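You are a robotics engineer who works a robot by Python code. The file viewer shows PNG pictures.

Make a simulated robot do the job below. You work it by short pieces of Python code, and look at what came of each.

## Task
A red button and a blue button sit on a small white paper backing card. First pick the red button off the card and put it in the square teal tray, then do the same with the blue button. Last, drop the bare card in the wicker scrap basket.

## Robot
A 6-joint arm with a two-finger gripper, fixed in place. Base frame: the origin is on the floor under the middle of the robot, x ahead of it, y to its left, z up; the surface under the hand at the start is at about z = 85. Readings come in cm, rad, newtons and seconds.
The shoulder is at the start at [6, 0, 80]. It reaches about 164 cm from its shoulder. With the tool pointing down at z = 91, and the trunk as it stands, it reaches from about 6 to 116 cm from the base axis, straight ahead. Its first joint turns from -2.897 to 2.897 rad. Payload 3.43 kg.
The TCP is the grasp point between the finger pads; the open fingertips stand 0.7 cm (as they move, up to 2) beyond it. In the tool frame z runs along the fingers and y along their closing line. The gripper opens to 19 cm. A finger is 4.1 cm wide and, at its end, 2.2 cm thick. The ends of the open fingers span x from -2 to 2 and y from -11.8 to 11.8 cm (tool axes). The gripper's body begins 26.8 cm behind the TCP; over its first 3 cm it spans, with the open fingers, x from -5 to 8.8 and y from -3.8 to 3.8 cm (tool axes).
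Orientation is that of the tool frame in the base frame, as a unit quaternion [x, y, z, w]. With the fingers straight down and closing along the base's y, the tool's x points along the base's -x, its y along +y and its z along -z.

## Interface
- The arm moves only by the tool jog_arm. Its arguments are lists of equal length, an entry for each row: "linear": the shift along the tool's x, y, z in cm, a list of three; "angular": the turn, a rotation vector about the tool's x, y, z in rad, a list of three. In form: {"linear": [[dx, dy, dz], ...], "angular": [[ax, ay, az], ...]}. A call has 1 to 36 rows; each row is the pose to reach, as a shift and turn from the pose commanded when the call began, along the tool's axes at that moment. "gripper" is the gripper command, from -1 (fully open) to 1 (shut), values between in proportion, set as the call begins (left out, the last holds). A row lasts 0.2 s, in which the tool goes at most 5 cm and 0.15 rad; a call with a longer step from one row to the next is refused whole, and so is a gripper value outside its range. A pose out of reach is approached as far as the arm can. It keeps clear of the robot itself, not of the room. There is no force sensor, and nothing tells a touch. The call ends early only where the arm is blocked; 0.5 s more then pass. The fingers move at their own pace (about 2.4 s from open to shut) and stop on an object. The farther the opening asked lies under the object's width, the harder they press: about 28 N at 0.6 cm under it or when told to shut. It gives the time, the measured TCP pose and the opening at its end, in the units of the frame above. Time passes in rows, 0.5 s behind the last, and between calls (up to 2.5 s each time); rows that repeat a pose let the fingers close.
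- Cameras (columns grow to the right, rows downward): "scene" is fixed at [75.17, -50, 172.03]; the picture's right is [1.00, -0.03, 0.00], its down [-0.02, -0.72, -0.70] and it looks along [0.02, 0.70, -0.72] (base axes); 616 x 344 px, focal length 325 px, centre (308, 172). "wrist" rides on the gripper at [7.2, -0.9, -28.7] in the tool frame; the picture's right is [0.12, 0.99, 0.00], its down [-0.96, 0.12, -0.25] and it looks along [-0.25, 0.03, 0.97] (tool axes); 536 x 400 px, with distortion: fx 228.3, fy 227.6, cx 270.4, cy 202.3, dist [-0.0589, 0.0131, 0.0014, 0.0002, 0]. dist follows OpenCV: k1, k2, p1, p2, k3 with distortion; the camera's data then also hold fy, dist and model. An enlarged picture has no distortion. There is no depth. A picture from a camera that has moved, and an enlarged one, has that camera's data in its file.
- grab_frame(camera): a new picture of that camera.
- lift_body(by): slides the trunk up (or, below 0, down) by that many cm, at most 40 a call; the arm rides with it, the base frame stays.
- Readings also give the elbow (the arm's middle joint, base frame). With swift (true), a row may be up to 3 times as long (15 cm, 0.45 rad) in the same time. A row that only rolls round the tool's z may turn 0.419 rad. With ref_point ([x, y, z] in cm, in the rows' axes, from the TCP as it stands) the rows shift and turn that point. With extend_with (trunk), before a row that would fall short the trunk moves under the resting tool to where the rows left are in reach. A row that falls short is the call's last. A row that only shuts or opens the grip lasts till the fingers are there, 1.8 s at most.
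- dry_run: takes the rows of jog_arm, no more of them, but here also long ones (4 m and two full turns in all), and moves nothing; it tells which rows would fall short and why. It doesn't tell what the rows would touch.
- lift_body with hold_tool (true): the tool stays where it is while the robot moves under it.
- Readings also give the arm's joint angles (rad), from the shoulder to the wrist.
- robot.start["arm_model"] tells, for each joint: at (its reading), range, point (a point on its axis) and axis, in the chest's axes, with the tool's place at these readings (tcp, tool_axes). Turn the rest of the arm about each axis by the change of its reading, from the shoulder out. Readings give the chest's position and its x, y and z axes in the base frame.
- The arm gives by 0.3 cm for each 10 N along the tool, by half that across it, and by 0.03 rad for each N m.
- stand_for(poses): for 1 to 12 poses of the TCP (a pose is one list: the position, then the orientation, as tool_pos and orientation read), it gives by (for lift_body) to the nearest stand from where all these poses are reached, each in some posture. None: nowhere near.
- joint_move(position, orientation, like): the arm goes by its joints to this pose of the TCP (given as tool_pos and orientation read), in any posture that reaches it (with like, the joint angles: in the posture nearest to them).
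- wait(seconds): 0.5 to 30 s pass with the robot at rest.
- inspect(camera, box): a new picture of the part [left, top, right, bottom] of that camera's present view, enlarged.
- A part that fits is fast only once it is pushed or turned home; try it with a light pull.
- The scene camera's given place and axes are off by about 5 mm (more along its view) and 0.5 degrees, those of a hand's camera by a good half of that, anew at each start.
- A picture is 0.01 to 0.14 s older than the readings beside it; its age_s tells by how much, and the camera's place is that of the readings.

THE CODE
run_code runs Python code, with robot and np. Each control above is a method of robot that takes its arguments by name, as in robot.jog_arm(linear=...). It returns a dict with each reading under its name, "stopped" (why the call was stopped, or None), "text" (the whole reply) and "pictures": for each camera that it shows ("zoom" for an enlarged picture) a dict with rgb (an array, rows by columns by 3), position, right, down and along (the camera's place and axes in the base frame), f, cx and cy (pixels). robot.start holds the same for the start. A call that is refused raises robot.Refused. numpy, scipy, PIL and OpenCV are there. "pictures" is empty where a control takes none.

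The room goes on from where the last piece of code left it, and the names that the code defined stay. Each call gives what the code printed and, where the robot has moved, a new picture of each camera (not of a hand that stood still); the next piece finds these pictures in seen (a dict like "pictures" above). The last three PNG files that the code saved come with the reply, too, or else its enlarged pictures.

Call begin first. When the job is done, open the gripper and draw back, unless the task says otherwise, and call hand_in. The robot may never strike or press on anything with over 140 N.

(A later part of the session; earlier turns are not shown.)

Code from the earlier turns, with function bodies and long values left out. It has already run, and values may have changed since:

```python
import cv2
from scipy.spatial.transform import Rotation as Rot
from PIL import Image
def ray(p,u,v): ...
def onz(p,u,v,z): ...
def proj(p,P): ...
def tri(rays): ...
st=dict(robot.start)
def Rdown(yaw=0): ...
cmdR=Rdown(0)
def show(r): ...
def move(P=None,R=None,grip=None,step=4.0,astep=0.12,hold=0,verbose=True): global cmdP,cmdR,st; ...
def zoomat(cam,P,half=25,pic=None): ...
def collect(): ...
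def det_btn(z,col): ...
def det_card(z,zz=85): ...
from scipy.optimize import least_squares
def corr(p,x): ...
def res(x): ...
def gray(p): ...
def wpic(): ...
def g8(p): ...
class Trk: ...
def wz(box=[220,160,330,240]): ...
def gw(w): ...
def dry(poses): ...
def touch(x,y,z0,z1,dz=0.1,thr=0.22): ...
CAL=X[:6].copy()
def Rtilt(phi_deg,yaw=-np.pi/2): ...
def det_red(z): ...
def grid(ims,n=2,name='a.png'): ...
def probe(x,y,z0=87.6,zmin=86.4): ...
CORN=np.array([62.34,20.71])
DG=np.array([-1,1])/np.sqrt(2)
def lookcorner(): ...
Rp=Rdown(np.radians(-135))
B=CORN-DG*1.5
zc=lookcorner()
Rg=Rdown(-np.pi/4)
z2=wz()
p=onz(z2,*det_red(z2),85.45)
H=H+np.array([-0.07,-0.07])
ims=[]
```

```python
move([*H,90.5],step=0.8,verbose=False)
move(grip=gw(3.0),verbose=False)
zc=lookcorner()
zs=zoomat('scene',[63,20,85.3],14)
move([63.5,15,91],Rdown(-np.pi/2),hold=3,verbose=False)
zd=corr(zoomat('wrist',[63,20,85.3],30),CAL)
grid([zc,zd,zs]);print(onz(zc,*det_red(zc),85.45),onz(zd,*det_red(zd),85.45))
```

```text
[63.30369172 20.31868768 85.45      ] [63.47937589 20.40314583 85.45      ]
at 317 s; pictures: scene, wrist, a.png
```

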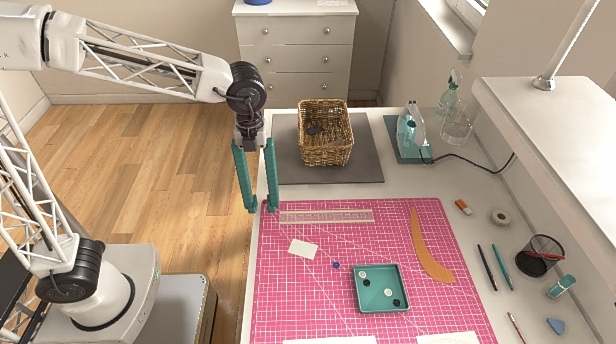

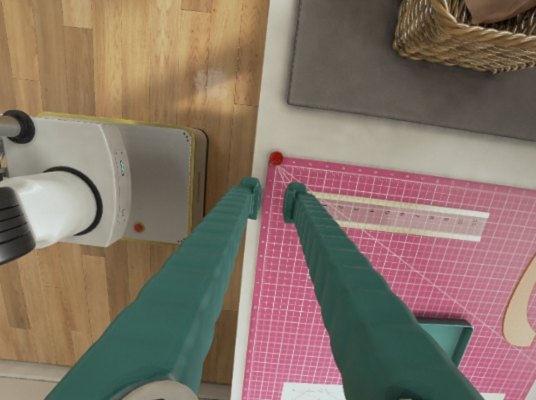

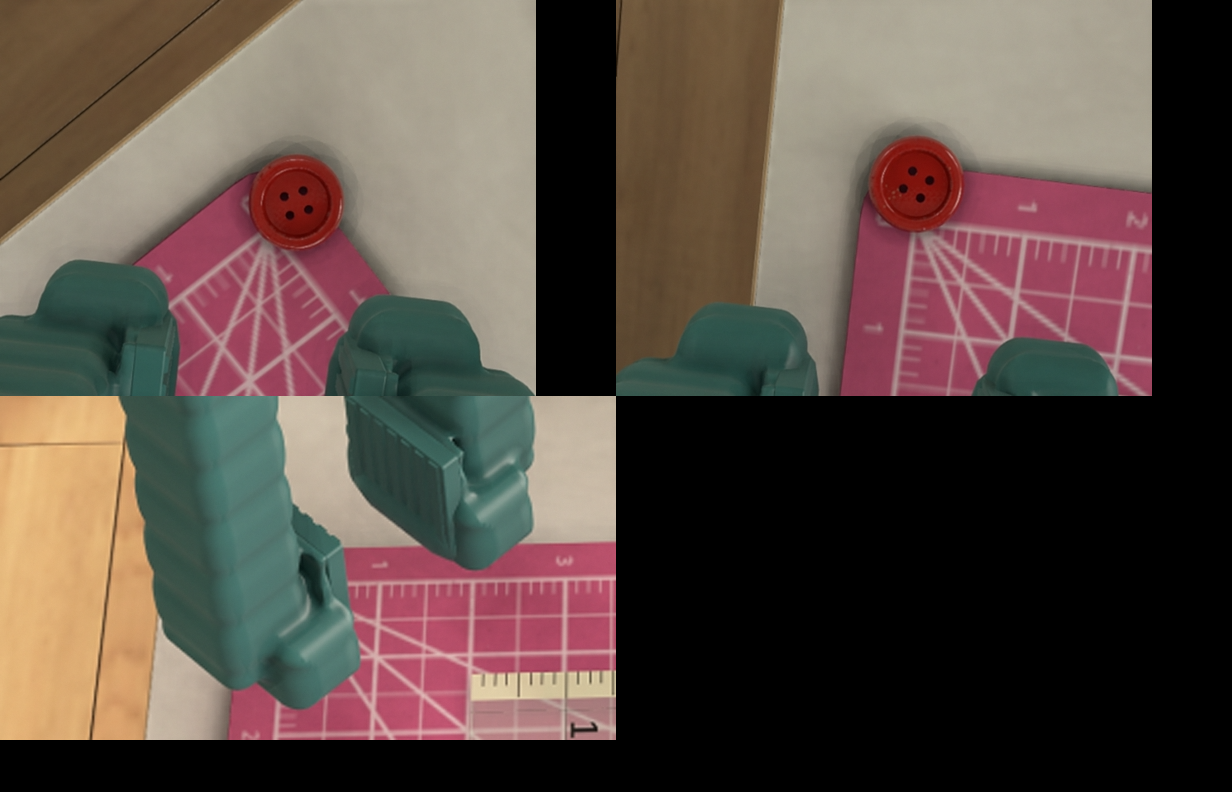

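```python
class Trk2:
    def __init__(s,xr=(63,114),yr=(-45,20.2)):
        r=robot.wait(seconds=0.5);p=wpic()
        s.tcp=np.array(r['tool_pos']);s.R=Rot.from_quat(r['orientation'])
        s.p=corr(p,CAL);s.g=g8(p)
        im=p['rgb'].astype(int);fm=((im[...,1]>im[...,0]+8)).astype(np.uint8)
        fm=cv2.dilate(cv2.morphologyEx(fm,cv2.MORPH_OPEN,np.ones((5,5),np.uint8)),np.ones((41,41),np.uint8))
        pts=cv2.goodFeaturesToTrack(s.g,900,0.01,6,mask=1-fm)[:,0]
        Pw=np.array([onz(s.p,*u,85.27) for u in pts])
        k=(Pw[:,0]>xr[0])&(Pw[:,0]<xr[1])&(Pw[:,1]>yr[0])&(Pw[:,1]<yr[1])
        s.pts=pts[k];s.Pw=Pw[k]
        s.M=np.array([s.p['right'],s.p['down'],s.p['along']])
        s.tc=s.M@(s.tcp-s.p['position']); s.Rc=s.M@s.R.as_matrix()
    def pose(s,p=None):
        if p is None:p=wpic()
        q=corr(p,CAL);K=np.array([[p['f'],0,p['cx']],[0,p['fy'],p['cy']],[0,0,1]])
        M=np.array([q['right'],q['down'],q['along']])
        g=g8(p).astype(float);g=np.clip(g*s.g.mean()/g.mean(),0,255).astype(np.uint8)
        def pr(x,Pw):
            Rm=Rot.from_rotvec(x[3:]).as_matrix()@M
            return cv2.projectPoints(Pw,cv2.Rodrigues(Rm)[0],-Rm@(q['position']+x[:3]),K,p['dist'])[0][:,0]
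        n0=pr(np.zeros(6),s.Pw).astype(np.float32).reshape(-1,1,2)
        n,stt,err=cv2.calcOpticalFlowPyrLK(s.g,g,s.pts.reshape(-1,1,2),n0.copy(),winSize=(15,15),maxLevel=0,flags=cv2.OPTFLOW_USE_INITIAL_FLOW)
        k=(stt[:,0]==1)&(np.linalg.norm(n-n0,axis=2)[:,0]<3.5);n=n[k,0];Pw=s.Pw[k]
        x=least_squares(lambda x:(pr(x,Pw)-n).ravel(),np.zeros(6),loss='cauchy',f_scale=0.15,x_scale=[1,1,1,.03,.03,.03]).x
        Rm=Rot.from_rotvec(x[3:]).as_matrix()@M
        s.Rlast=Rot.from_matrix(Rm.T@s.Rc)
        return q['position']+x[:3]+Rm.T@s.tc
move([85,22,91],Rdown(-np.pi/2),grip=gw(1.7),verbose=False)
move([85,22,87.8],step=1,hold=2,verbose=False)
T=Trk2();print(len(T.pts),T.tcp)
ze=corr(robot.inspect(camera='wrist',box=[220,160,330,240])['pictures']['zoom'],CAL)
prof=[]
for y in [21.2,21.6,21.9,22.1,22.3,22.5,22.7,22.9,23.3]:
    move([85,y,87.7],hold=1,verbose=False)
    zt=87.05 if y<22.2 else (86.9 if y<22.6 else 86.75)
    r=move([85,y,zt],step=0.2,hold=2,verbose=False)
    P=T.pose();prof.append(P);print(y,zt,r['tool_pos'],P.round(3))
    move([85,y,87.7],verbose=False)
```

```text
142 [84.87 22.05 87.84]
21.2 87.05 [85.02, 21.18, 87.28] [84.925 21.232 87.293]
21.6 87.05 [84.95, 21.73, 87.2] [84.966 21.68  87.286]
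21.9 87.05 [85.05, 22.06, 87.36] [84.954 21.993 87.291]
22.1 87.05 [84.95, 22.11, 87.28] [84.942 22.115 87.251]
22.3 86.9 [85.05, 22.36, 87.27] [84.949 22.303 87.214]
22.5 86.9 [85.15, 22.55, 87.1] [84.989 22.465 87.127]
22.7 86.75 [85.01, 22.76, 86.97] [84.949 22.751 86.987]
22.9 86.75 [85.02, 23.02, 86.95] [84.944 22.957 86.987]
23.3 86.75 [85.1, 23.34, 86.98] [84.991 23.364 86.984]
at 343 s; pictures: scene, wrist, 484_zoom.png
```

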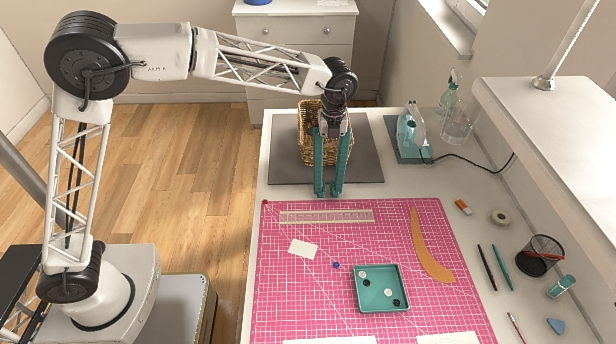

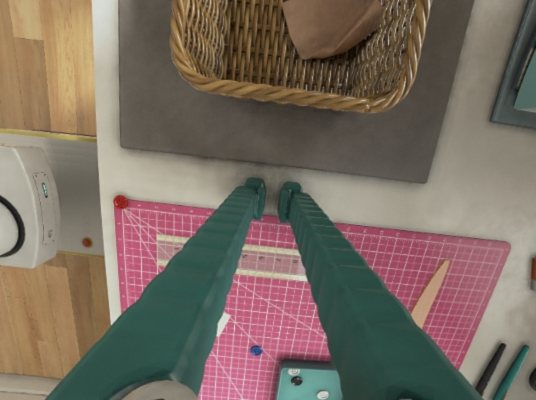

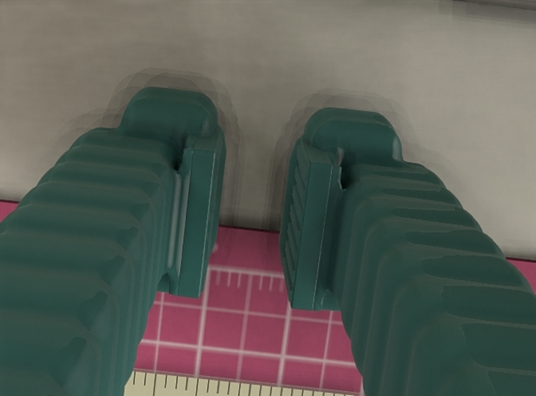

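```python
print('edge',onz(ze,250,229.5,85.27))
from scipy.ndimage import map_coordinates
def samp(z,Ps):
    uv=np.array([proj(z,P) for P in Ps]);im=z['rgb'].astype(float)
    return np.stack([map_coordinates(im[...,c],[uv[:,1],uv[:,0]],order=1,cval=0) for c in range(3)],1)
def corner_fit(z):
    out=[]
    for ax in (0,1):
        v=[]
        for t in np.arange(1.3,5.5,0.15):
            s=np.arange(-0.7,0.7,0.01)
            Ps=[[CORN[0]-q,CORN[1]-t,85.27] for q in s] if ax==0 else [[CORN[0]+t,CORN[1]+q,85.27] for q in s]
            c=samp(z,Ps);k=(c[:,0]-c[:,1])/(c[:,0]+c[:,1]+1)
            bb=(c[:,2]-c[:,1])/(c[:,0]+1)
            if not(k[:20].min()>0.2 and bb[:20].min()>0.05 and abs(k[-20:]).max()<0.08): continue
            i=np.where(k>0.5*(k[:20].mean()+k[-20:].mean()))[0].max()
            if k[:i].min()<0.1 or k[i:].min()<-0.03 or bb[:i-6].min()<0.04: continue
            v.append(s[i])
        out.append((np.median(v) if v else np.nan,len(v)))
    return np.array([CORN[0]-out[0][0],CORN[1]+out[1][0]]),out
def holes(z,P0):
    # centre of the four holes
    u0=proj(z,P0);sc=z['f']/((np.array(P0)-z['position'])@z['along'])
    g=z['rgb'].astype(float).max(2);g=cv2.GaussianBlur(g,(0,0),0.06*sc)
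    bg=cv2.medianBlur(g.astype(np.uint8),int(0.6*sc)//2*2+1).astype(float);d=(bg-g)/(bg+5)
    yy,xx=np.mgrid[:g.shape[0],:g.shape[1]];best=None
    for dx in np.arange(-0.4,0.41,0.025):
        for dy in np.arange(-0.4,0.41,0.025):
            a=np.arange(0,90,5)[:,None]*np.pi/180+np.arange(4)*np.pi/2
            X_=u0[0]+sc*(dx+0.31*np.cos(a));Y_=u0[1]+sc*(dy+0.31*np.sin(a))
            v=map_coordinates(d,[Y_,X_],order=1).sum(1).max()
            if best is None or v>best[0]: best=(v,u0+sc*np.array([dx,dy]))
    return onz(z,*best[1],85.48),best[0]
def meas(z,col='red'):
    c,o=corner_fit(z)
    uv=det_red(z) if col=='red' else det_btn(z,'blue')[0]
    b,q=holes(z,onz(z,*uv,85.48))
    rel=b[:2]-c
    print('corner',c.round(2),[k[1] for k in o],'btn',b.round(2),round(q,2),'rel',rel.round(2),'d',round(-rel@DG,2),'lat',round(rel@np.array([1,1])/np.sqrt(2),2))
    return c,b
meas(zc);meas(zd);meas(z2)
```

```text
edge [85.10124656 20.67774406 85.27      ]
corner [62.14 20.75] [17, 9] btn [63.33 20.33 85.48] 1.91 rel [ 1.19 -0.42] d 1.14 lat 0.54
corner [62.31 20.85] [21, 19] btn [63.48 20.4  85.48] 1.94 rel [ 1.17 -0.45] d 1.14 lat 0.51
corner [ nan 20.9] [0, 5] btn [62.97 20.1  85.48] 1.64 rel [ nan -0.8] d nan lat nan
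at 343 s; pictures: none, as the robot has not moved
```

```python
CORN=np.array([62.3,20.75])
def nudge(rel,trel,yaw_pref,w=3.0,zp=87.31,off=0.8):
    rel=np.array(rel,float);trel=np.array(trel,float)
    u=trel-rel;L=np.linalg.norm(u);u/=L
    yaw=np.arctan2(u[1],u[0])-np.pi/2
    yaw=yaw_pref+((yaw-yaw_pref+np.pi/2)%np.pi-np.pi/2)
    B=CORN+rel
    move([*(B+u*0.1),89.5],Rdown(yaw),grip=gw(w),hold=1,verbose=False)
    move([*(B+u*0.1),87.7],step=0.6,verbose=False)
    move([*(B+u*0.1),zp],step=0.2,hold=1,verbose=False)
    H=CORN+trel+u*off
    r=move([*H,zp],step=0.12 if L<2.5 else 0.3,hold=2,verbose=False);print(H.round(2),r['tool_pos'],r['gripper_width'])
    move([*(H-u*0.5),zp+0.08],step=0.3,verbose=False)
    move([*(H-u*0.5),90],step=0.8,verbose=False)
nudge([1.18,-0.43],[0.7,-0.7],-1.0)
zc=lookcorner();meas(zc);grid([zc])
```

```text
[62.3  19.66] [62.27, 19.61, 87.32] 3.02
corner [62.34 20.84] [14, 13] btn [62.99 20.07 85.48] 1.95 rel [ 0.65 -0.77] d 1.0 lat -0.08
at 353 s; pictures: scene, wrist, a.png
```

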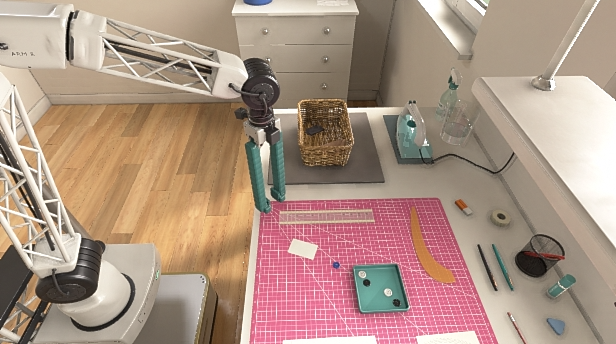

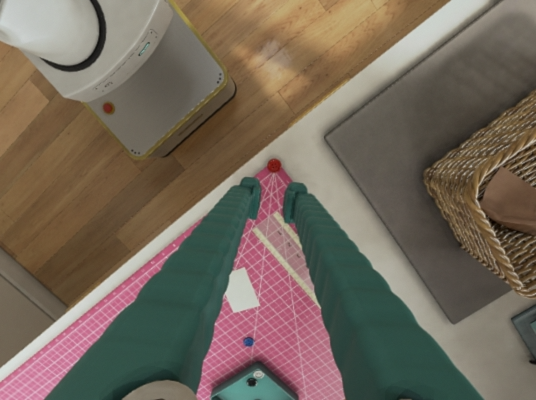

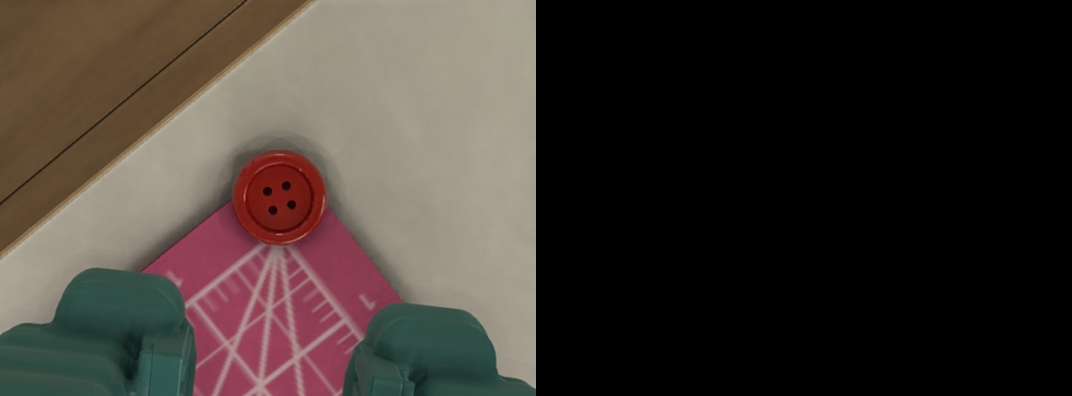

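```python
def intool(z,P): return Rot.from_quat(st['orientation']).inv().apply(np.array(P)-np.array(st['tool_pos']))
def btn_tool(col='red'):
    global st
    st=robot.wait(seconds=0.5)
    z=wz([240,186,304,234])
    uv=det_red(z) if col=='red' else det_btn(z,'blue')[0]
    b,q=holes(z,onz(z,*uv,85.48))
    return intool(z,b),z
H=np.array([62.97,20.05])+DG*1.55
move([*H,89],Rg,grip=gw(2.9),step=1.5,hold=2,verbose=False)
move([*H,87.6],step=0.5,hold=1,verbose=False)
move([*H,86.97],step=0.2,hold=2)
t,z=btn_tool();print(t.round(2))
# the centre line of the fingers, from the inner outline of the two round tips
im=z['rgb'].astype(float)
for q in [(0,-1.45,0.95),(0,1.45,0.95),(-1,-1.45,0.95),(-1,1.45,0.95)]:
    P=np.array(st['tool_pos'])+Rot.from_quat(st['orientation']).apply(q);uv=proj(z,P);print(q,uv.round(1))
    cv2.circle(im,(int(uv[0]),int(uv[1])),2,(255,255,0),-1)
Image.fromarray(cv2.resize(im.astype(np.uint8),None,fx=2,fy=2,interpolation=cv2.INTER_CUBIC)).save('a.png')
```

```text
{'stopped': None, 'clock': 356.2, 'tool_pos': [61.82, 21.22, 87.09], 'orientation': [0.382, 0.924, 0.0, -0.001], 'gripper_width': 2.88, 'joint angles': [-0.363, 0.115, 0.0, 1.974, 0.0, 1.052, 1.148]}
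[-1.49  0.01  1.61]
(0, -1.45, 0.95) [173.5 117.2]
(0, 1.45, 0.95) [350.5 137.9]
(-1, -1.45, 0.95) [166.8 176. ]
(-1, 1.45, 0.95) [342.4 196.4]
at 357 s; pictures: scene, wrist, a.png
```

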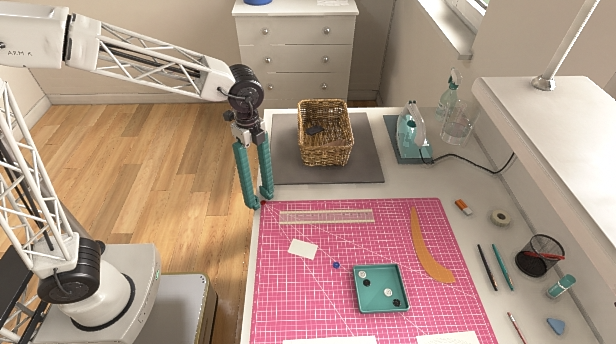

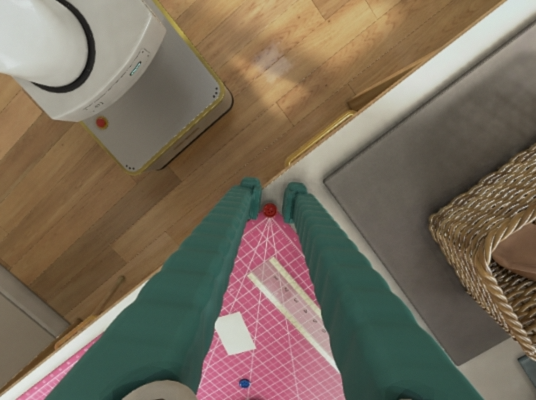

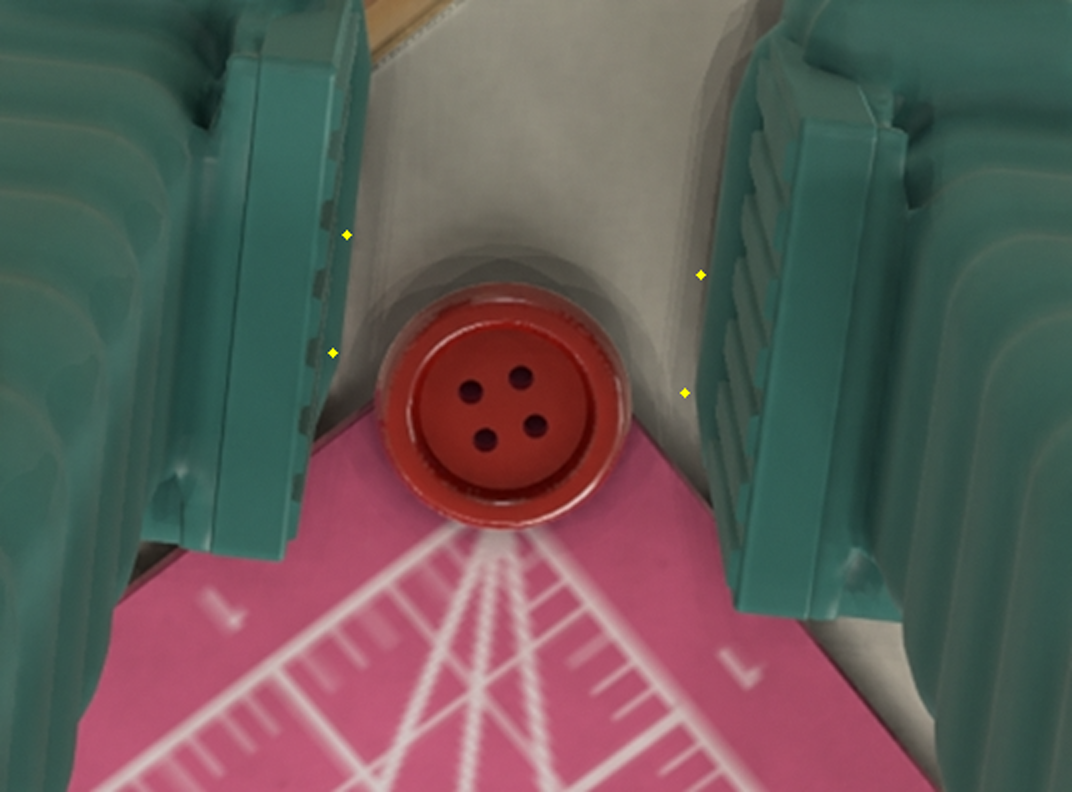

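```python
move([*H,86.88],hold=1)
ims=[]
move(grip=gw(2.2),hold=3);ims.append(wz([240,186,304,234]))
move(grip=gw(1.72),hold=2);ims.append(wz([240,186,304,234]))
move([*H,87.9],step=0.25,hold=2);ims.append(wz([240,186,304,234]))
ims.append(zoomat('scene',[63,20,86],16))
grid(ims)
```

```text
{'stopped': None, 'clock': 357.2, 'tool_pos': [61.82, 21.22, 87.09], 'orientation': [0.382, 0.924, 0.0, 0.0], 'gripper_width': 2.88, 'joint angles': [-0.363, 0.115, 0.0, 1.974, 0.0, 1.052, 1.15]}
{'stopped': None, 'clock': 358.6, 'tool_pos': [61.8, 21.21, 87.09], 'orientation': [0.382, 0.924, 0.0, 0.0], 'gripper_width': 2.22, 'joint angles': [-0.363, 0.115, 0.0, 1.974, -0.002, 1.052, 1.15]}
{'stopped': None, 'clock': 360.5, 'tool_pos': [61.81, 21.23, 87.08], 'orientation': [0.382, 0.924, 0.0, 0.0], 'gripper_width': 1.72, 'joint angles': [-0.363, 0.115, 0.0, 1.974, -0.002, 1.052, 1.15]}
{'stopped': None, 'clock': 361.9, 'tool_pos': [61.92, 21.14, 87.78], 'orientation': [0.382, 0.924, 0.0, 0.0], 'gripper_width': 1.74, 'joint angles': [-0.363, 0.108, 0.0, 1.963, -0.002, 1.068, 1.15]}
at 362 s; pictures: scene, wrist, a.png
```

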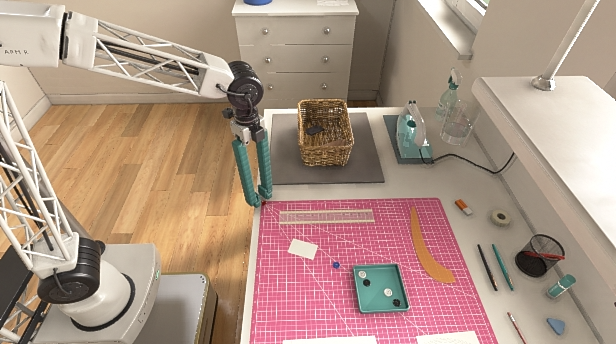

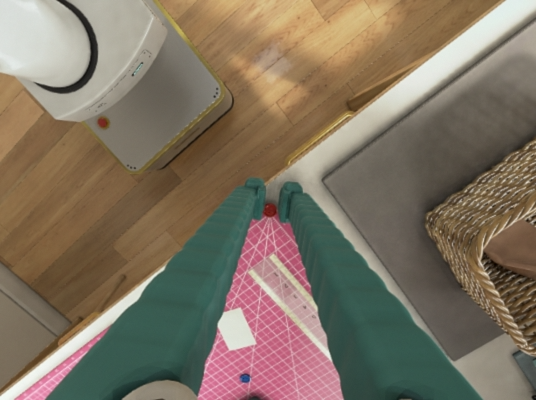

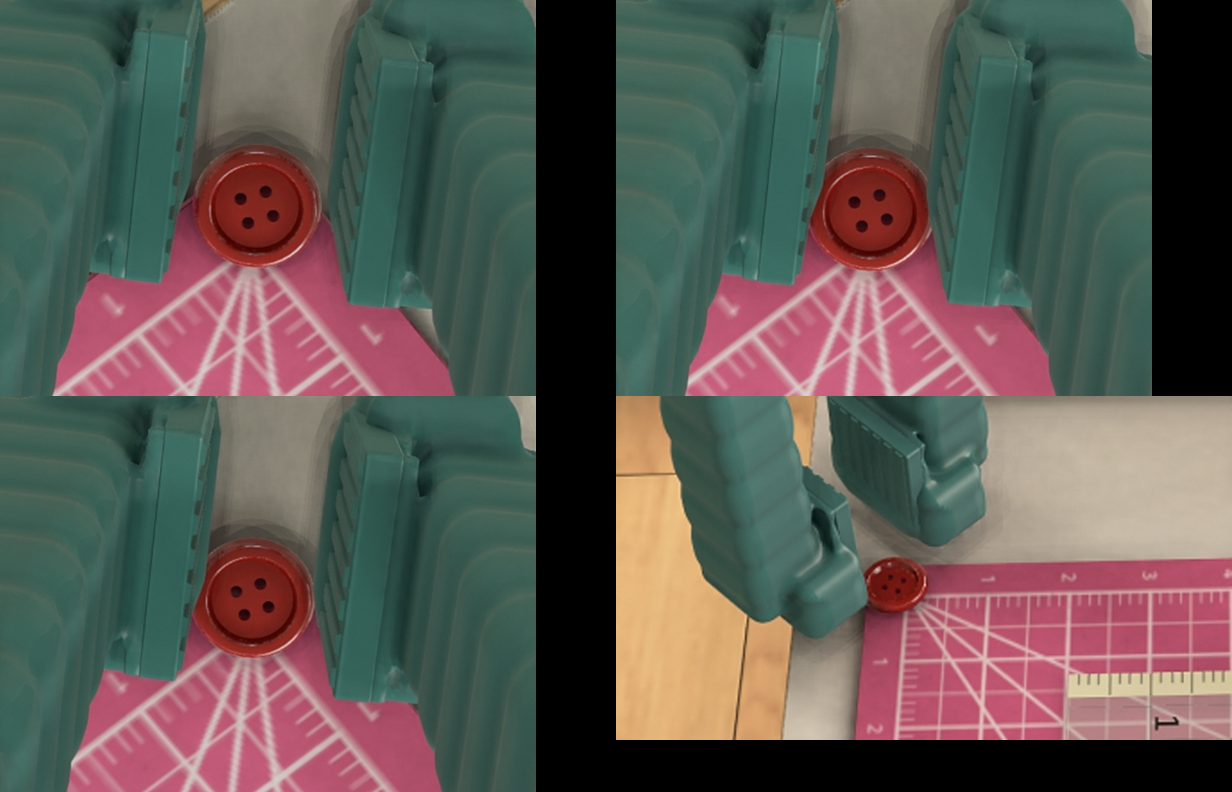

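```python
move(grip=gw(2.6),hold=2,verbose=False)
H=H-DG*0.05
move([*H,87.3],step=0.3,hold=1,verbose=False)
move([*H,86.88],step=0.2,hold=2)
t,z=btn_tool();print(t.round(2))
```

```text
{'stopped': None, 'clock': 365.2, 'tool_pos': [61.92, 21.17, 87.02], 'orientation': [0.382, 0.924, 0.0, 0.0], 'gripper_width': 2.57, 'joint angles': [-0.363, 0.115, 0.0, 1.974, -0.002, 1.051, 1.148]}
[-1.71 -0.02  1.54]
at 366 s; pictures: scene, wrist, 552_zoom.png
```

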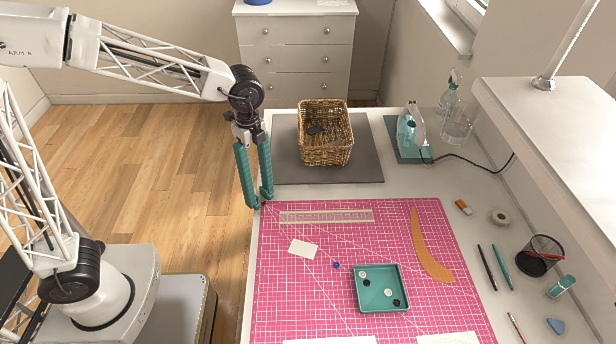

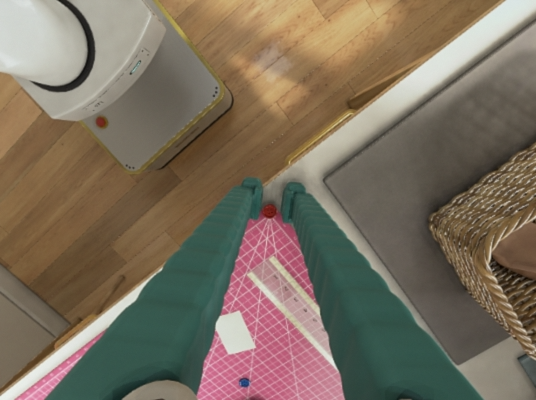

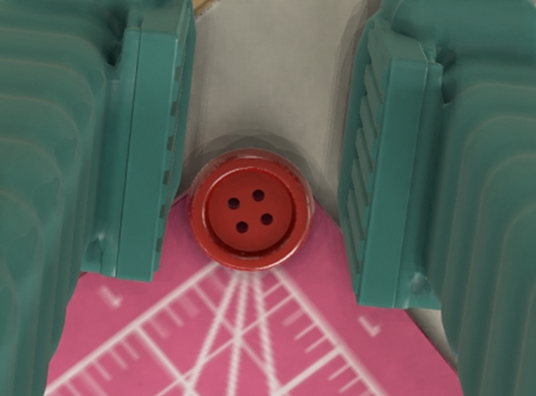

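```python
def btn_px(col='red'):
    z=wz([240,186,304,234])
    uv=det_red(z) if col=='red' else det_btn(z,'blue')[0]
    b,q=holes(z,onz(z,*uv,85.48));uv=proj(z,b)
    # offsets in the tool frame from the pixel: (251.5,204.5) is (-1.49,-0.08)
    d=(uv-np.array([251.5,204.5]))
    ty=-0.08+(d[0]*0.993+d[1]*0.115)/60.0; tx=-1.49-(d[1]*0.993-d[0]*0.115)/58.0
    return np.array([tx,ty]),uv,z
def servo(target,col='red',zlow=86.88,n=6,tol=0.05):
    global H
    for i in range(n):
        t,uv,z=btn_px(col);e=t-np.array(target);print(i,t.round(2),uv.round(1),st['tool_pos'])
        if abs(e[0])<tol*1.2 and abs(e[1])<tol: break
        move([*H,zlow+0.35],verbose=False)
        H=H+cmdR.apply([e[0]*0.7,e[1]*0.7,0])[:2]
        move([*H,zlow+0.35],hold=1,verbose=False)
        move([*H,zlow],step=0.2,hold=1,verbose=False)
    return z
z=servo([-1.46,-0.02])
grid([z],1)
```

```text
0 [-1.6  -0.09] [250.  210.8] [61.92, 21.17, 87.02]
1 [-1.56  0.02] [257.3 209.3] [61.99, 20.98, 87.09]
2 [-1.53 -0.05] [253.2 206.9] [61.87, 21.06, 86.98]
3 [-1.47  0.  ] [256.6 204. ] [61.88, 21.09, 87.07]
at 371 s; pictures: scene, wrist, a.png
```

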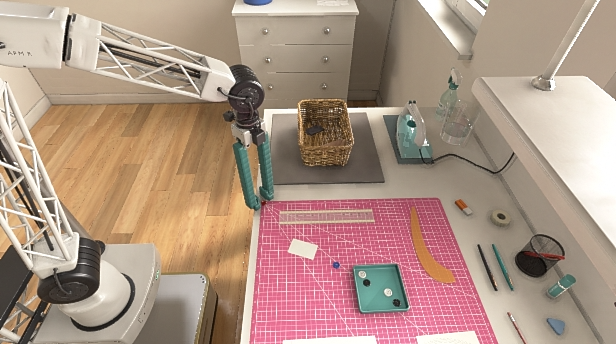

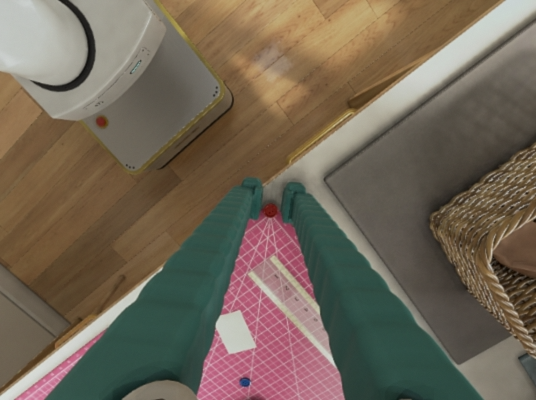

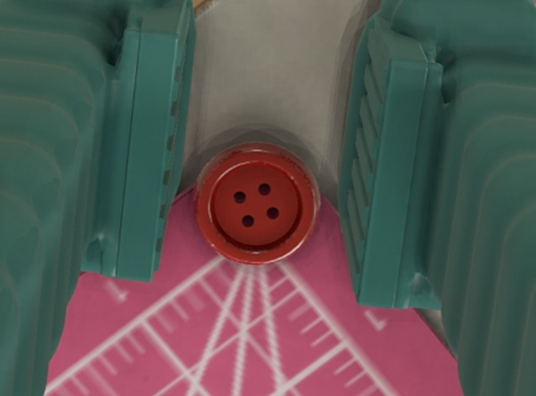

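```python
ims=[]
move(grip=gw(2.1),hold=3);ims.append(wz([240,186,304,234]))
move(grip=gw(1.5),hold=1);ims.append(wz([240,186,304,234]))
move([*H,87.9],step=0.25,hold=2);ims.append(wz([240,186,304,234]))
ims.append(zoomat('scene',[63,20,86],16))
grid(ims)
```

```text
{'stopped': None, 'clock': 372.5, 'tool_pos': [61.92, 21.07, 87.07], 'orientation': [0.382, 0.924, 0.0, 0.0], 'gripper_width': 2.11, 'joint angles': [-0.36, 0.115, 0.0, 1.972, -0.002, 1.052, 1.145]}
{'stopped': None, 'clock': 373.5, 'tool_pos': [61.92, 21.07, 87.06], 'orientation': [0.382, 0.924, 0.0, 0.0], 'gripper_width': 1.74, 'joint angles': [-0.36, 0.115, 0.0, 1.974, -0.002, 1.051, 1.147]}
{'stopped': None, 'clock': 375.5, 'tool_pos': [62.02, 21.01, 87.86], 'orientation': [0.382, 0.924, 0.001, 0.001], 'gripper_width': 1.49, 'joint angles': [-0.358, 0.11, 0.0, 1.962, -0.002, 1.068, 1.145]}
at 376 s; pictures: scene, wrist, a.png
```

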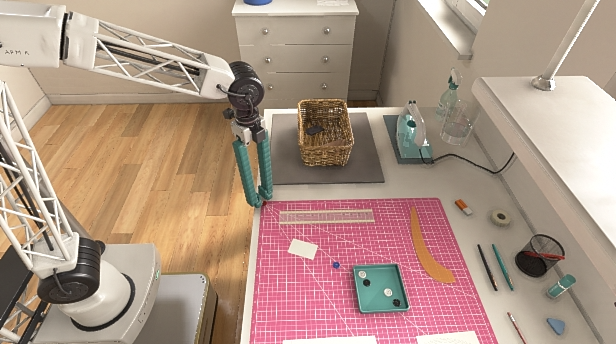

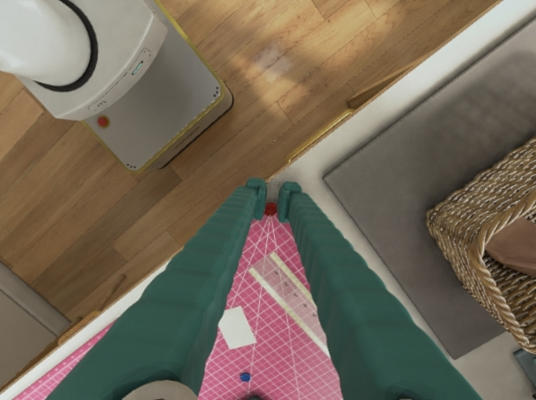

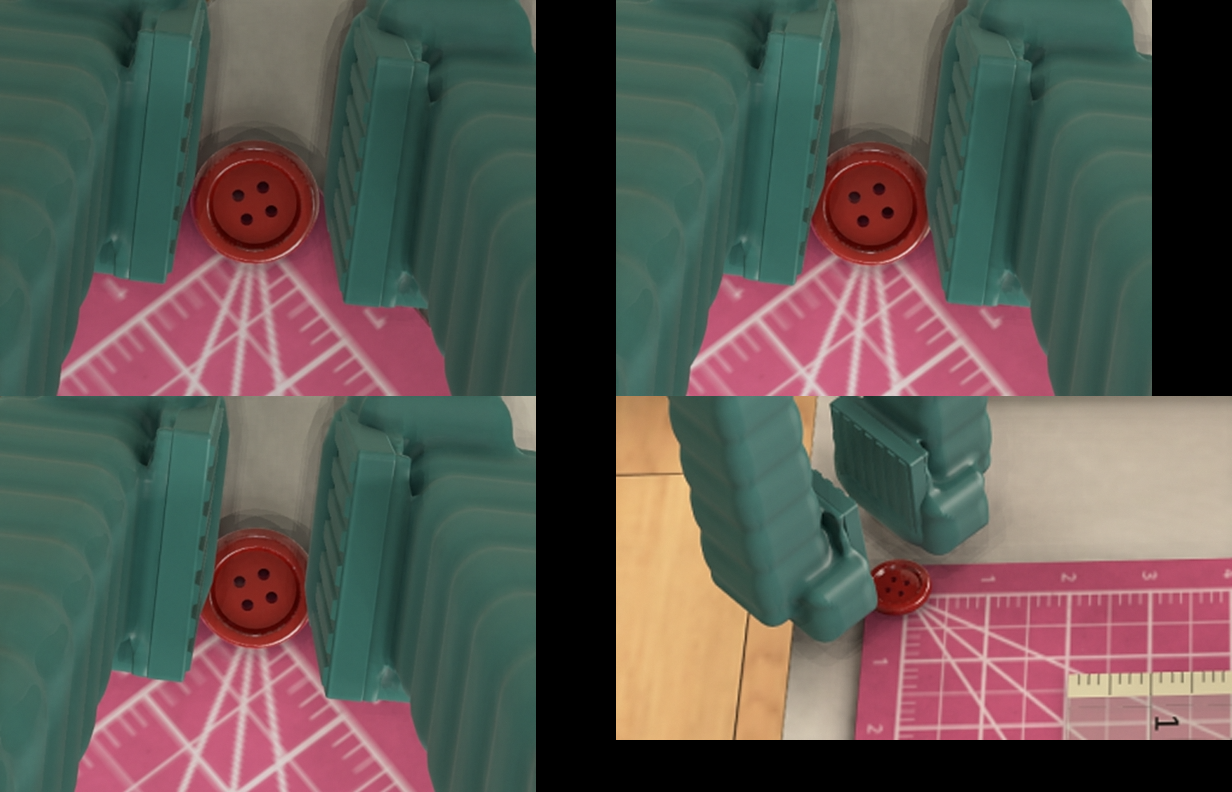

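```python
move([*H,90.5],grip=gw(3.0),step=0.8,verbose=False)
zc=lookcorner();c,b=meas(zc);grid([zc],1)
```

```text
corner [62.24 20.76] [11, 10] btn [63.21 19.71 85.48] 1.96 rel [ 0.97 -1.05] d 1.43 lat -0.06
at 378 s; pictures: scene, wrist, a.png
```

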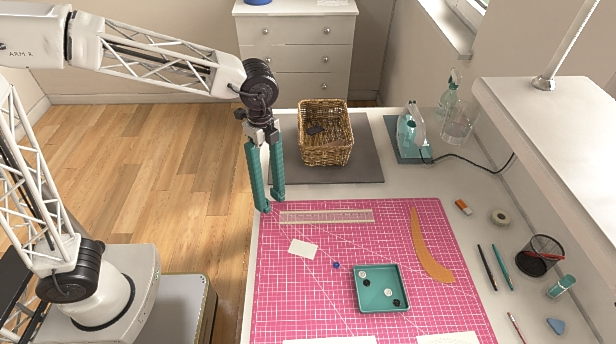

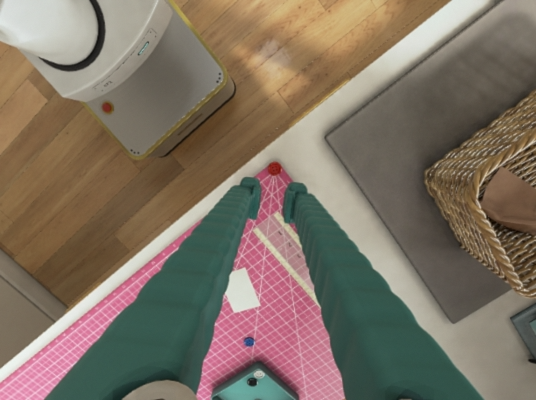

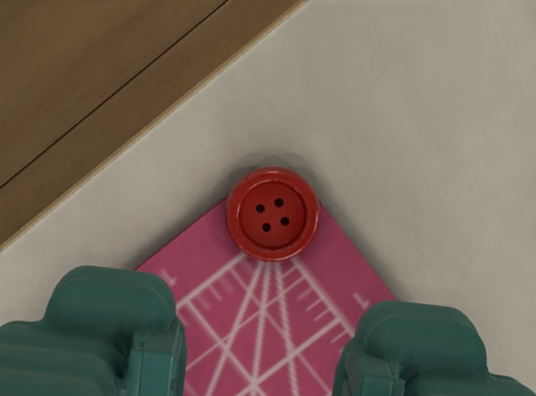

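```python
nudge([0.97,-1.05],[0.62,-0.64],np.radians(-135))
zc=lookcorner();c,b=meas(zc);grid([zc],1)
```

```text
[62.4  20.72] [62.4, 20.79, 87.23] 2.96
corner [62.26 20.85] [14, 13] btn [62.82 20.35 85.48] 1.86 rel [ 0.56 -0.5 ] d 0.75 lat 0.04
at 391 s; pictures: scene, wrist, a.png
```

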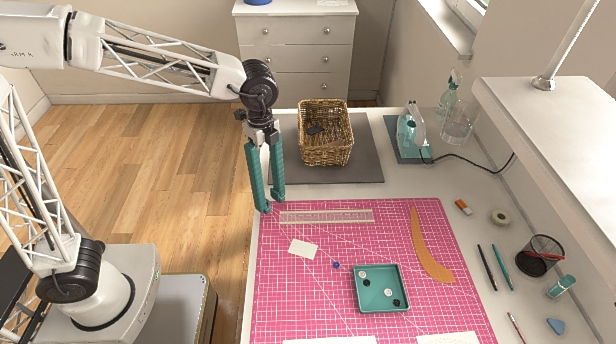

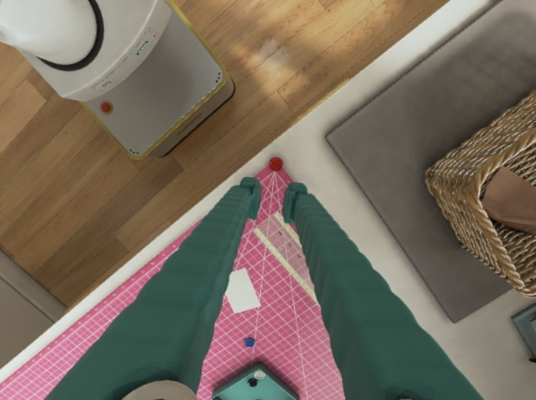

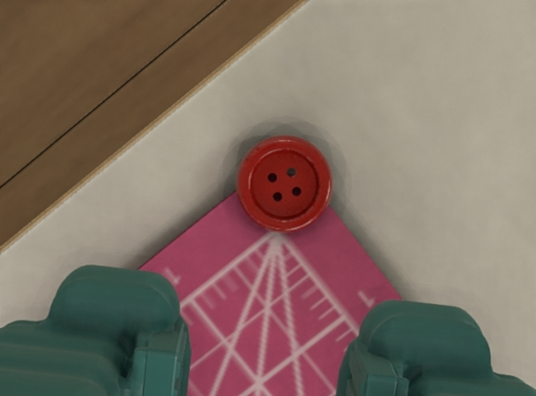

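```python
H=np.array([62.83,20.25])+DG*1.25
move([*H,89],Rg,grip=gw(2.9),step=1.5,hold=2,verbose=False)
move([*H,87.6],step=0.5,hold=1,verbose=False)
move([*H,86.88],step=0.2,hold=2)
z=servo([-1.27,-0.02])
ims=[]
move(grip=gw(2.2),hold=3)
t,uv,z=btn_px();print(t.round(2));ims.append(z)
move(grip=gw(1.62),hold=0)
for i in range(3):
    t,uv,z=btn_px();print(t.round(2));ims.append(z)
    r=robot.wait(seconds=0.7);show(r)
grid(ims)
```

```text
{'stopped': None, 'clock': 394.4, 'tool_pos': [61.93, 21.13, 87.04], 'orientation': [0.385, 0.923, 0.001, 0.001], 'gripper_width': 3.02, 'joint angles': [-0.363, 0.115, 0.0, 1.974, -0.002, 1.051, 1.152]}
0 [-1.12 -0.04] [256.6 183.4] [61.93, 21.13, 87.04]
1 [-1.24  0.05] [260.9 190.9] [61.77, 21.22, 86.97]
2 [-1.32 -0.04] [254.7 195.1] [61.85, 21.29, 87.04]
{'stopped': None, 'clock': 399.4, 'tool_pos': [61.84, 21.29, 87.04], 'orientation': [0.384, 0.923, 0.0, 0.0], 'gripper_width': 2.23, 'joint angles': [-0.367, 0.115, 0.0, 1.974, -0.002, 1.051, 1.155]}
[-1.32 -0.03]
{'stopped': None, 'clock': 400.4, 'tool_pos': [61.82, 21.43, 87.25], 'orientation': [0.385, 0.923, -0.001, 0.003], 'gripper_width': 1.41, 'joint angles': [-0.368, 0.113, 0.0, 1.974, -0.003, 1.052, 1.159]}
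[-1.4   0.09]
{'stopped': None, 'clock': 401.1, 'tool_pos': [61.84, 21.44, 87.25], 'orientation': [0.384, 0.923, 0.0, 0.004], 'gripper_width': 1.44, 'joint angles': [-0.368, 0.112, 0.0, 1.974, -0.003, 1.051, 1.159]}
[-1.38  0.09]
{'stopped': None, 'clock': 401.8, 'tool_pos': [61.85, 21.44, 87.25], 'orientation': [0.384, 0.923, 0.0, 0.004], 'gripper_width': 1.44, 'joint angles': [-0.368, 0.112, 0.0, 1.974, -0.003, 1.051, 1.159]}
[-1.38  0.09]
{'stopped': None, 'clock': 402.5, 'tool_pos': [61.86, 21.44, 87.25], 'orientation': [0.384, 0.923, 0.0, 0.004], 'gripper_width': 1.44, 'joint angles': [-0.367, 0.112, 0.0, 1.974, -0.003, 1.051, 1.157]}
at 402 s; pictures: scene, wrist, a.png
```

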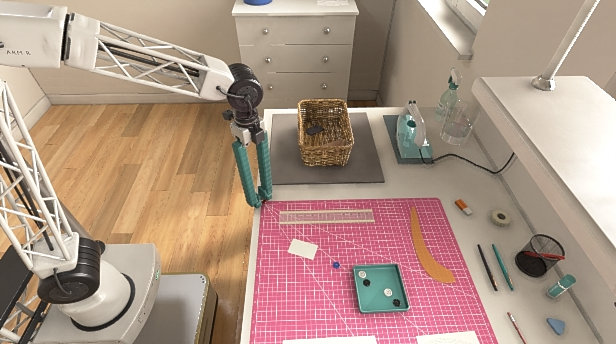

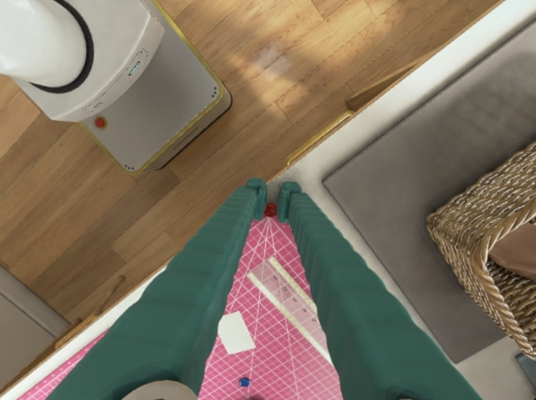

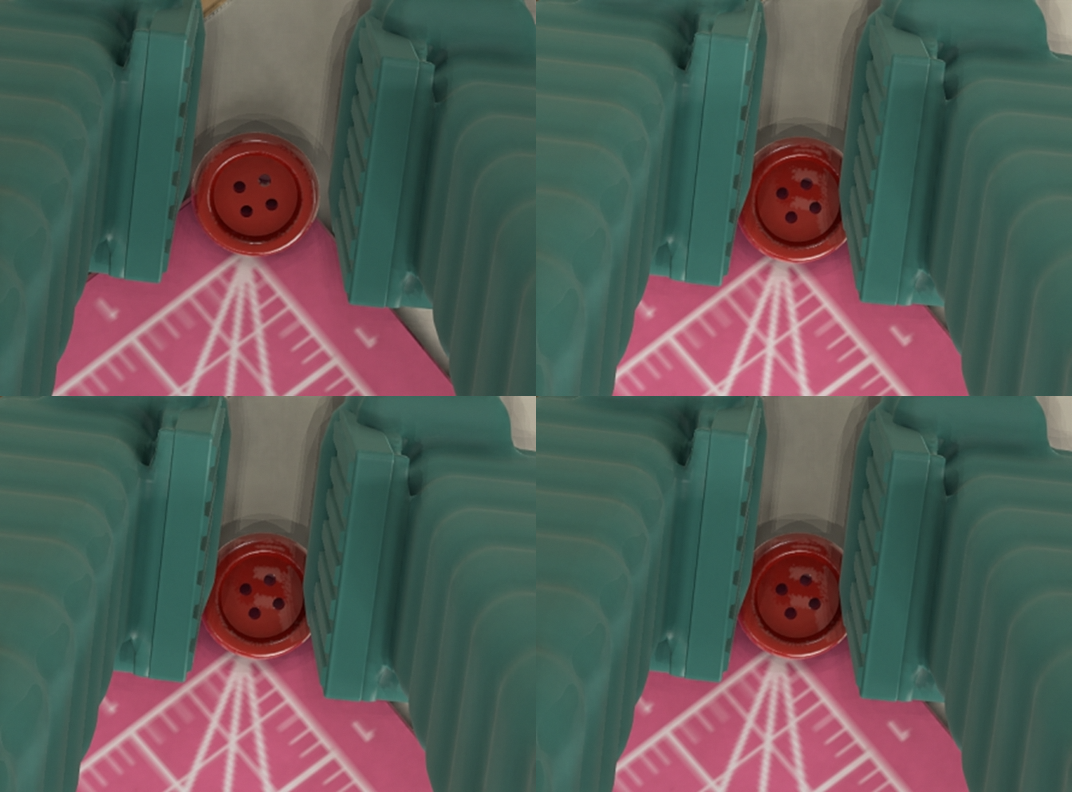

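```python
ims=[]
move([*H,87.5],step=0.15,hold=1);ims.append(wz([240,186,304,234]))
move([*H,88.3],step=0.25,hold=1);ims.append(wz([240,186,304,234]))
ims.append(zoomat('scene',[63,20,86],16))
grid(ims)
```

```text
{'stopped': None, 'clock': 404.0, 'tool_pos': [61.86, 21.23, 87.42], 'orientation': [0.384, 0.923, 0.0, 0.003], 'gripper_width': 1.62, 'joint angles': [-0.367, 0.112, 0.0, 1.969, -0.003, 1.059, 1.155]}
{'stopped': None, 'clock': 405.2, 'tool_pos': [61.98, 21.2, 88.25], 'orientation': [0.384, 0.923, 0.0, 0.003], 'gripper_width': 1.62, 'joint angles': [-0.367, 0.108, 0.0, 1.957, -0.003, 1.075, 1.157]}
at 405 s; pictures: scene, wrist, a.png
```

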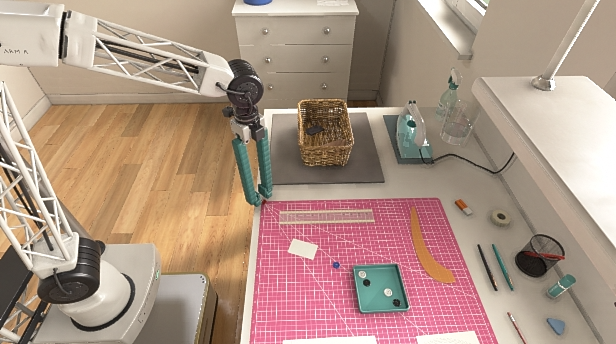

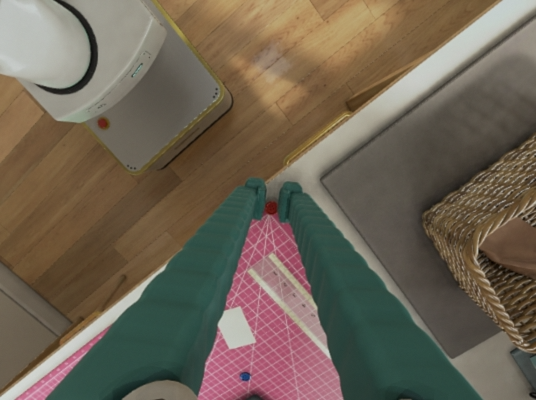

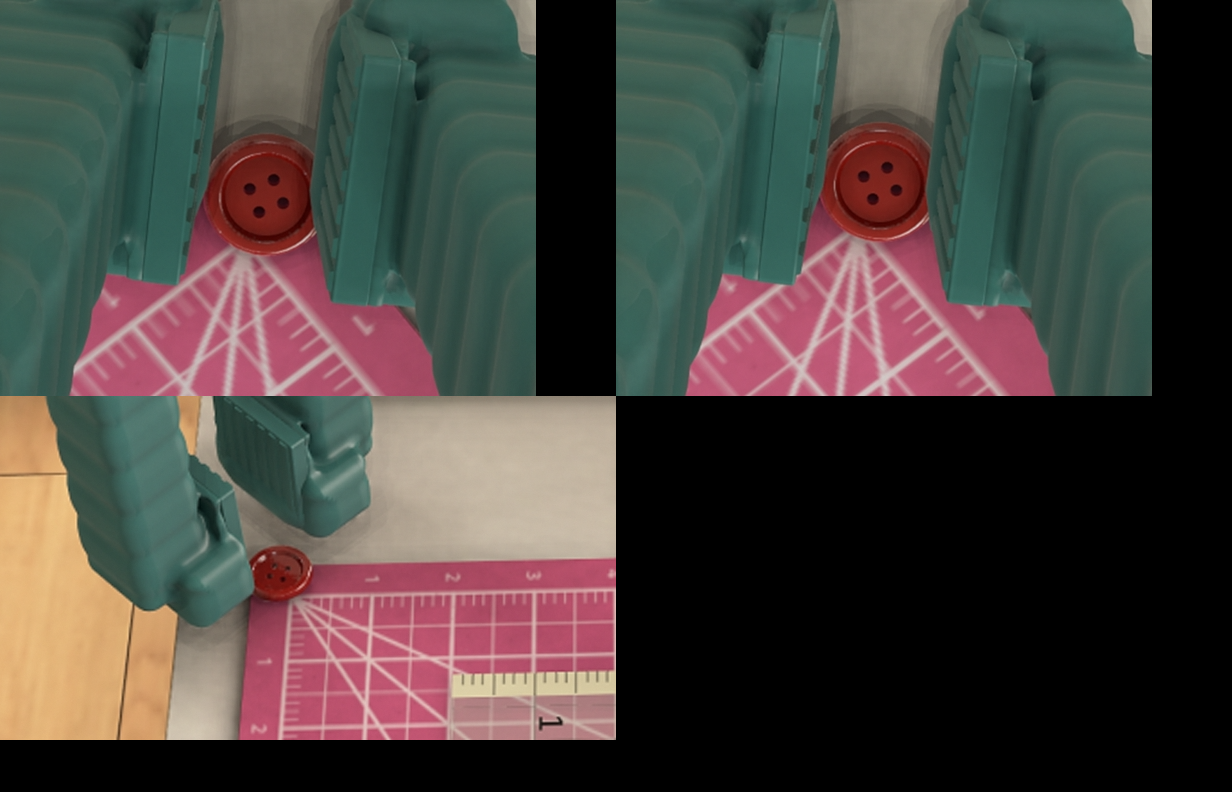

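```python
move([*H,90.5],grip=gw(3.0),step=0.8,verbose=False)
zc=lookcorner();c,b=meas(zc)
rel=b[:2]-c
def push(B,Tg,yaw_pref,w=3.0,zp=87.31,off=0.8,step=0.3,side=0.0,lift=90):
    B=np.array(B,float);Tg=np.array(Tg,float)
    u=Tg-B;L=np.linalg.norm(u);u/=L
    yaw=np.arctan2(u[1],u[0])-np.pi/2
    yaw=yaw_pref+((yaw-yaw_pref+np.pi/2)%np.pi-np.pi/2)
    sd=np.array([-u[1],u[0]])*side
    move([*(B+u*0.1+sd),89.5],Rdown(yaw),grip=gw(w),hold=1,verbose=False)
    move([*(B+u*0.1+sd),87.7],step=0.6,verbose=False)
    move([*(B+u*0.1+sd),zp],step=0.2,hold=1,verbose=False)
    H0=B+u*0.1+sd;H=Tg+u*off+sd
    n=int(np.ceil(np.linalg.norm(H-H0)/(step*30)))
    for i in range(n):
        r=move([*(H0+(H-H0)*(i+1)/n),zp],step=step,hold=2 if i==n-1 else 0,verbose=False)
    print(H.round(2),r['tool_pos'],r['gripper_width'])
    move([*(H-u*0.5),zp+0.08],step=0.3,verbose=False)
    move([*(H-u*0.5),lift],step=0.8,hold=1,verbose=False)
nudge(rel,[2.0,-1.7],np.radians(-135))
zc2=lookcorner();grid([zc,zc2])
```

```text
corner [62.24 20.89] [16, 12] btn [63.09 20.41 85.48] 1.89 rel [ 0.85 -0.48] d 0.94 lat 0.26
[64.85 18.47] [64.71, 18.61, 87.39] 2.96
at 422 s; pictures: scene, wrist, a.png
```

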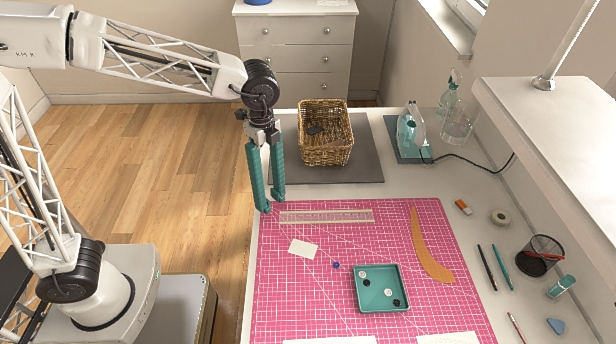

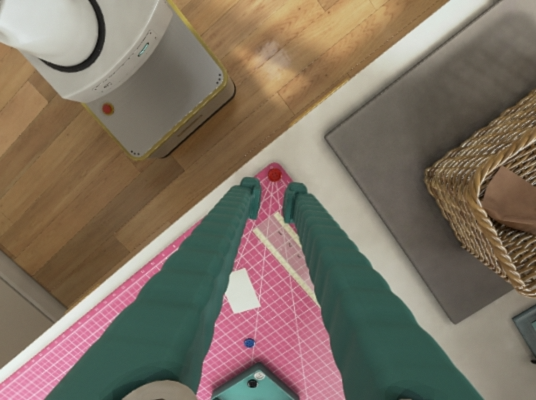

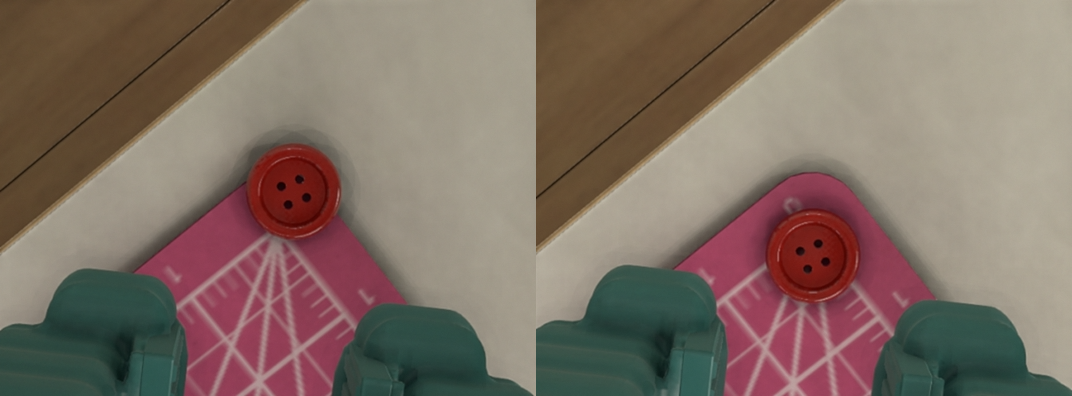

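```python
c,b=meas(zc2)
push(c*0+CORN+(b[:2]-c),[75,19.1],-np.pi/2)
def look(P,col='red',yaw=None):
    R=cmdR if yaw is None else Rdown(yaw)
    move([*(np.array(P[:2])-R.apply([3.5,0,0])[:2]),90.5],R,hold=2,verbose=False)
    z=corr(zoomat('wrist',[P[0],P[1],85.3],30),CAL)
    uv=det_red(z) if col=='red' else det_btn(z,'blue')[0]
    b,q=holes(z,onz(z,*uv,85.48));print(col,b.round(2),round(q,2))
    return b,z
b,z0=look([75,19.1])
# press with the -x finger on the button's middle and drag 1.5 cm
move([b[0]+2.6,b[1],89],hold=1,verbose=False)
move([b[0]+2.6,b[1],87.9],step=0.4,verbose=False)
move([b[0]+2.6,b[1],87.45],step=0.15,hold=2)
move([b[0]+4.1,b[1],87.45],step=0.15,hold=2)
move([b[0]+4.1,b[1],89],step=0.3,verbose=False)
b2,z1=look([76,19.1])
grid([z0,z1])
```

```text
corner [62.25 20.83] [12, 7] btn [63.99 19.23 85.48] 1.86 rel [ 1.74 -1.6 ] d 2.37 lat 0.1
[75.8 19.1] [75.86, 19.21, 87.43] 2.98
red [74.34 19.32 85.48] 1.88
{'stopped': None, 'clock': 440.9, 'tool_pos': [76.92, 19.26, 87.66], 'orientation': [0.708, 0.706, -0.001, -0.002], 'gripper_width': 2.94, 'joint angles': [-0.265, 0.295, 0.0, 1.709, 0.002, 1.141, 1.84]}
{'stopped': None, 'clock': 443.4, 'tool_pos': [78.4, 19.52, 87.59], 'orientation': [0.709, 0.705, -0.002, -0.002], 'gripper_width': 2.94, 'joint angles': [-0.262, 0.316, 0.0, 1.677, 0.002, 1.154, 1.836]}
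red [75.91 19.35 85.48] 1.93
at 446 s; pictures: scene, wrist, a.png
```

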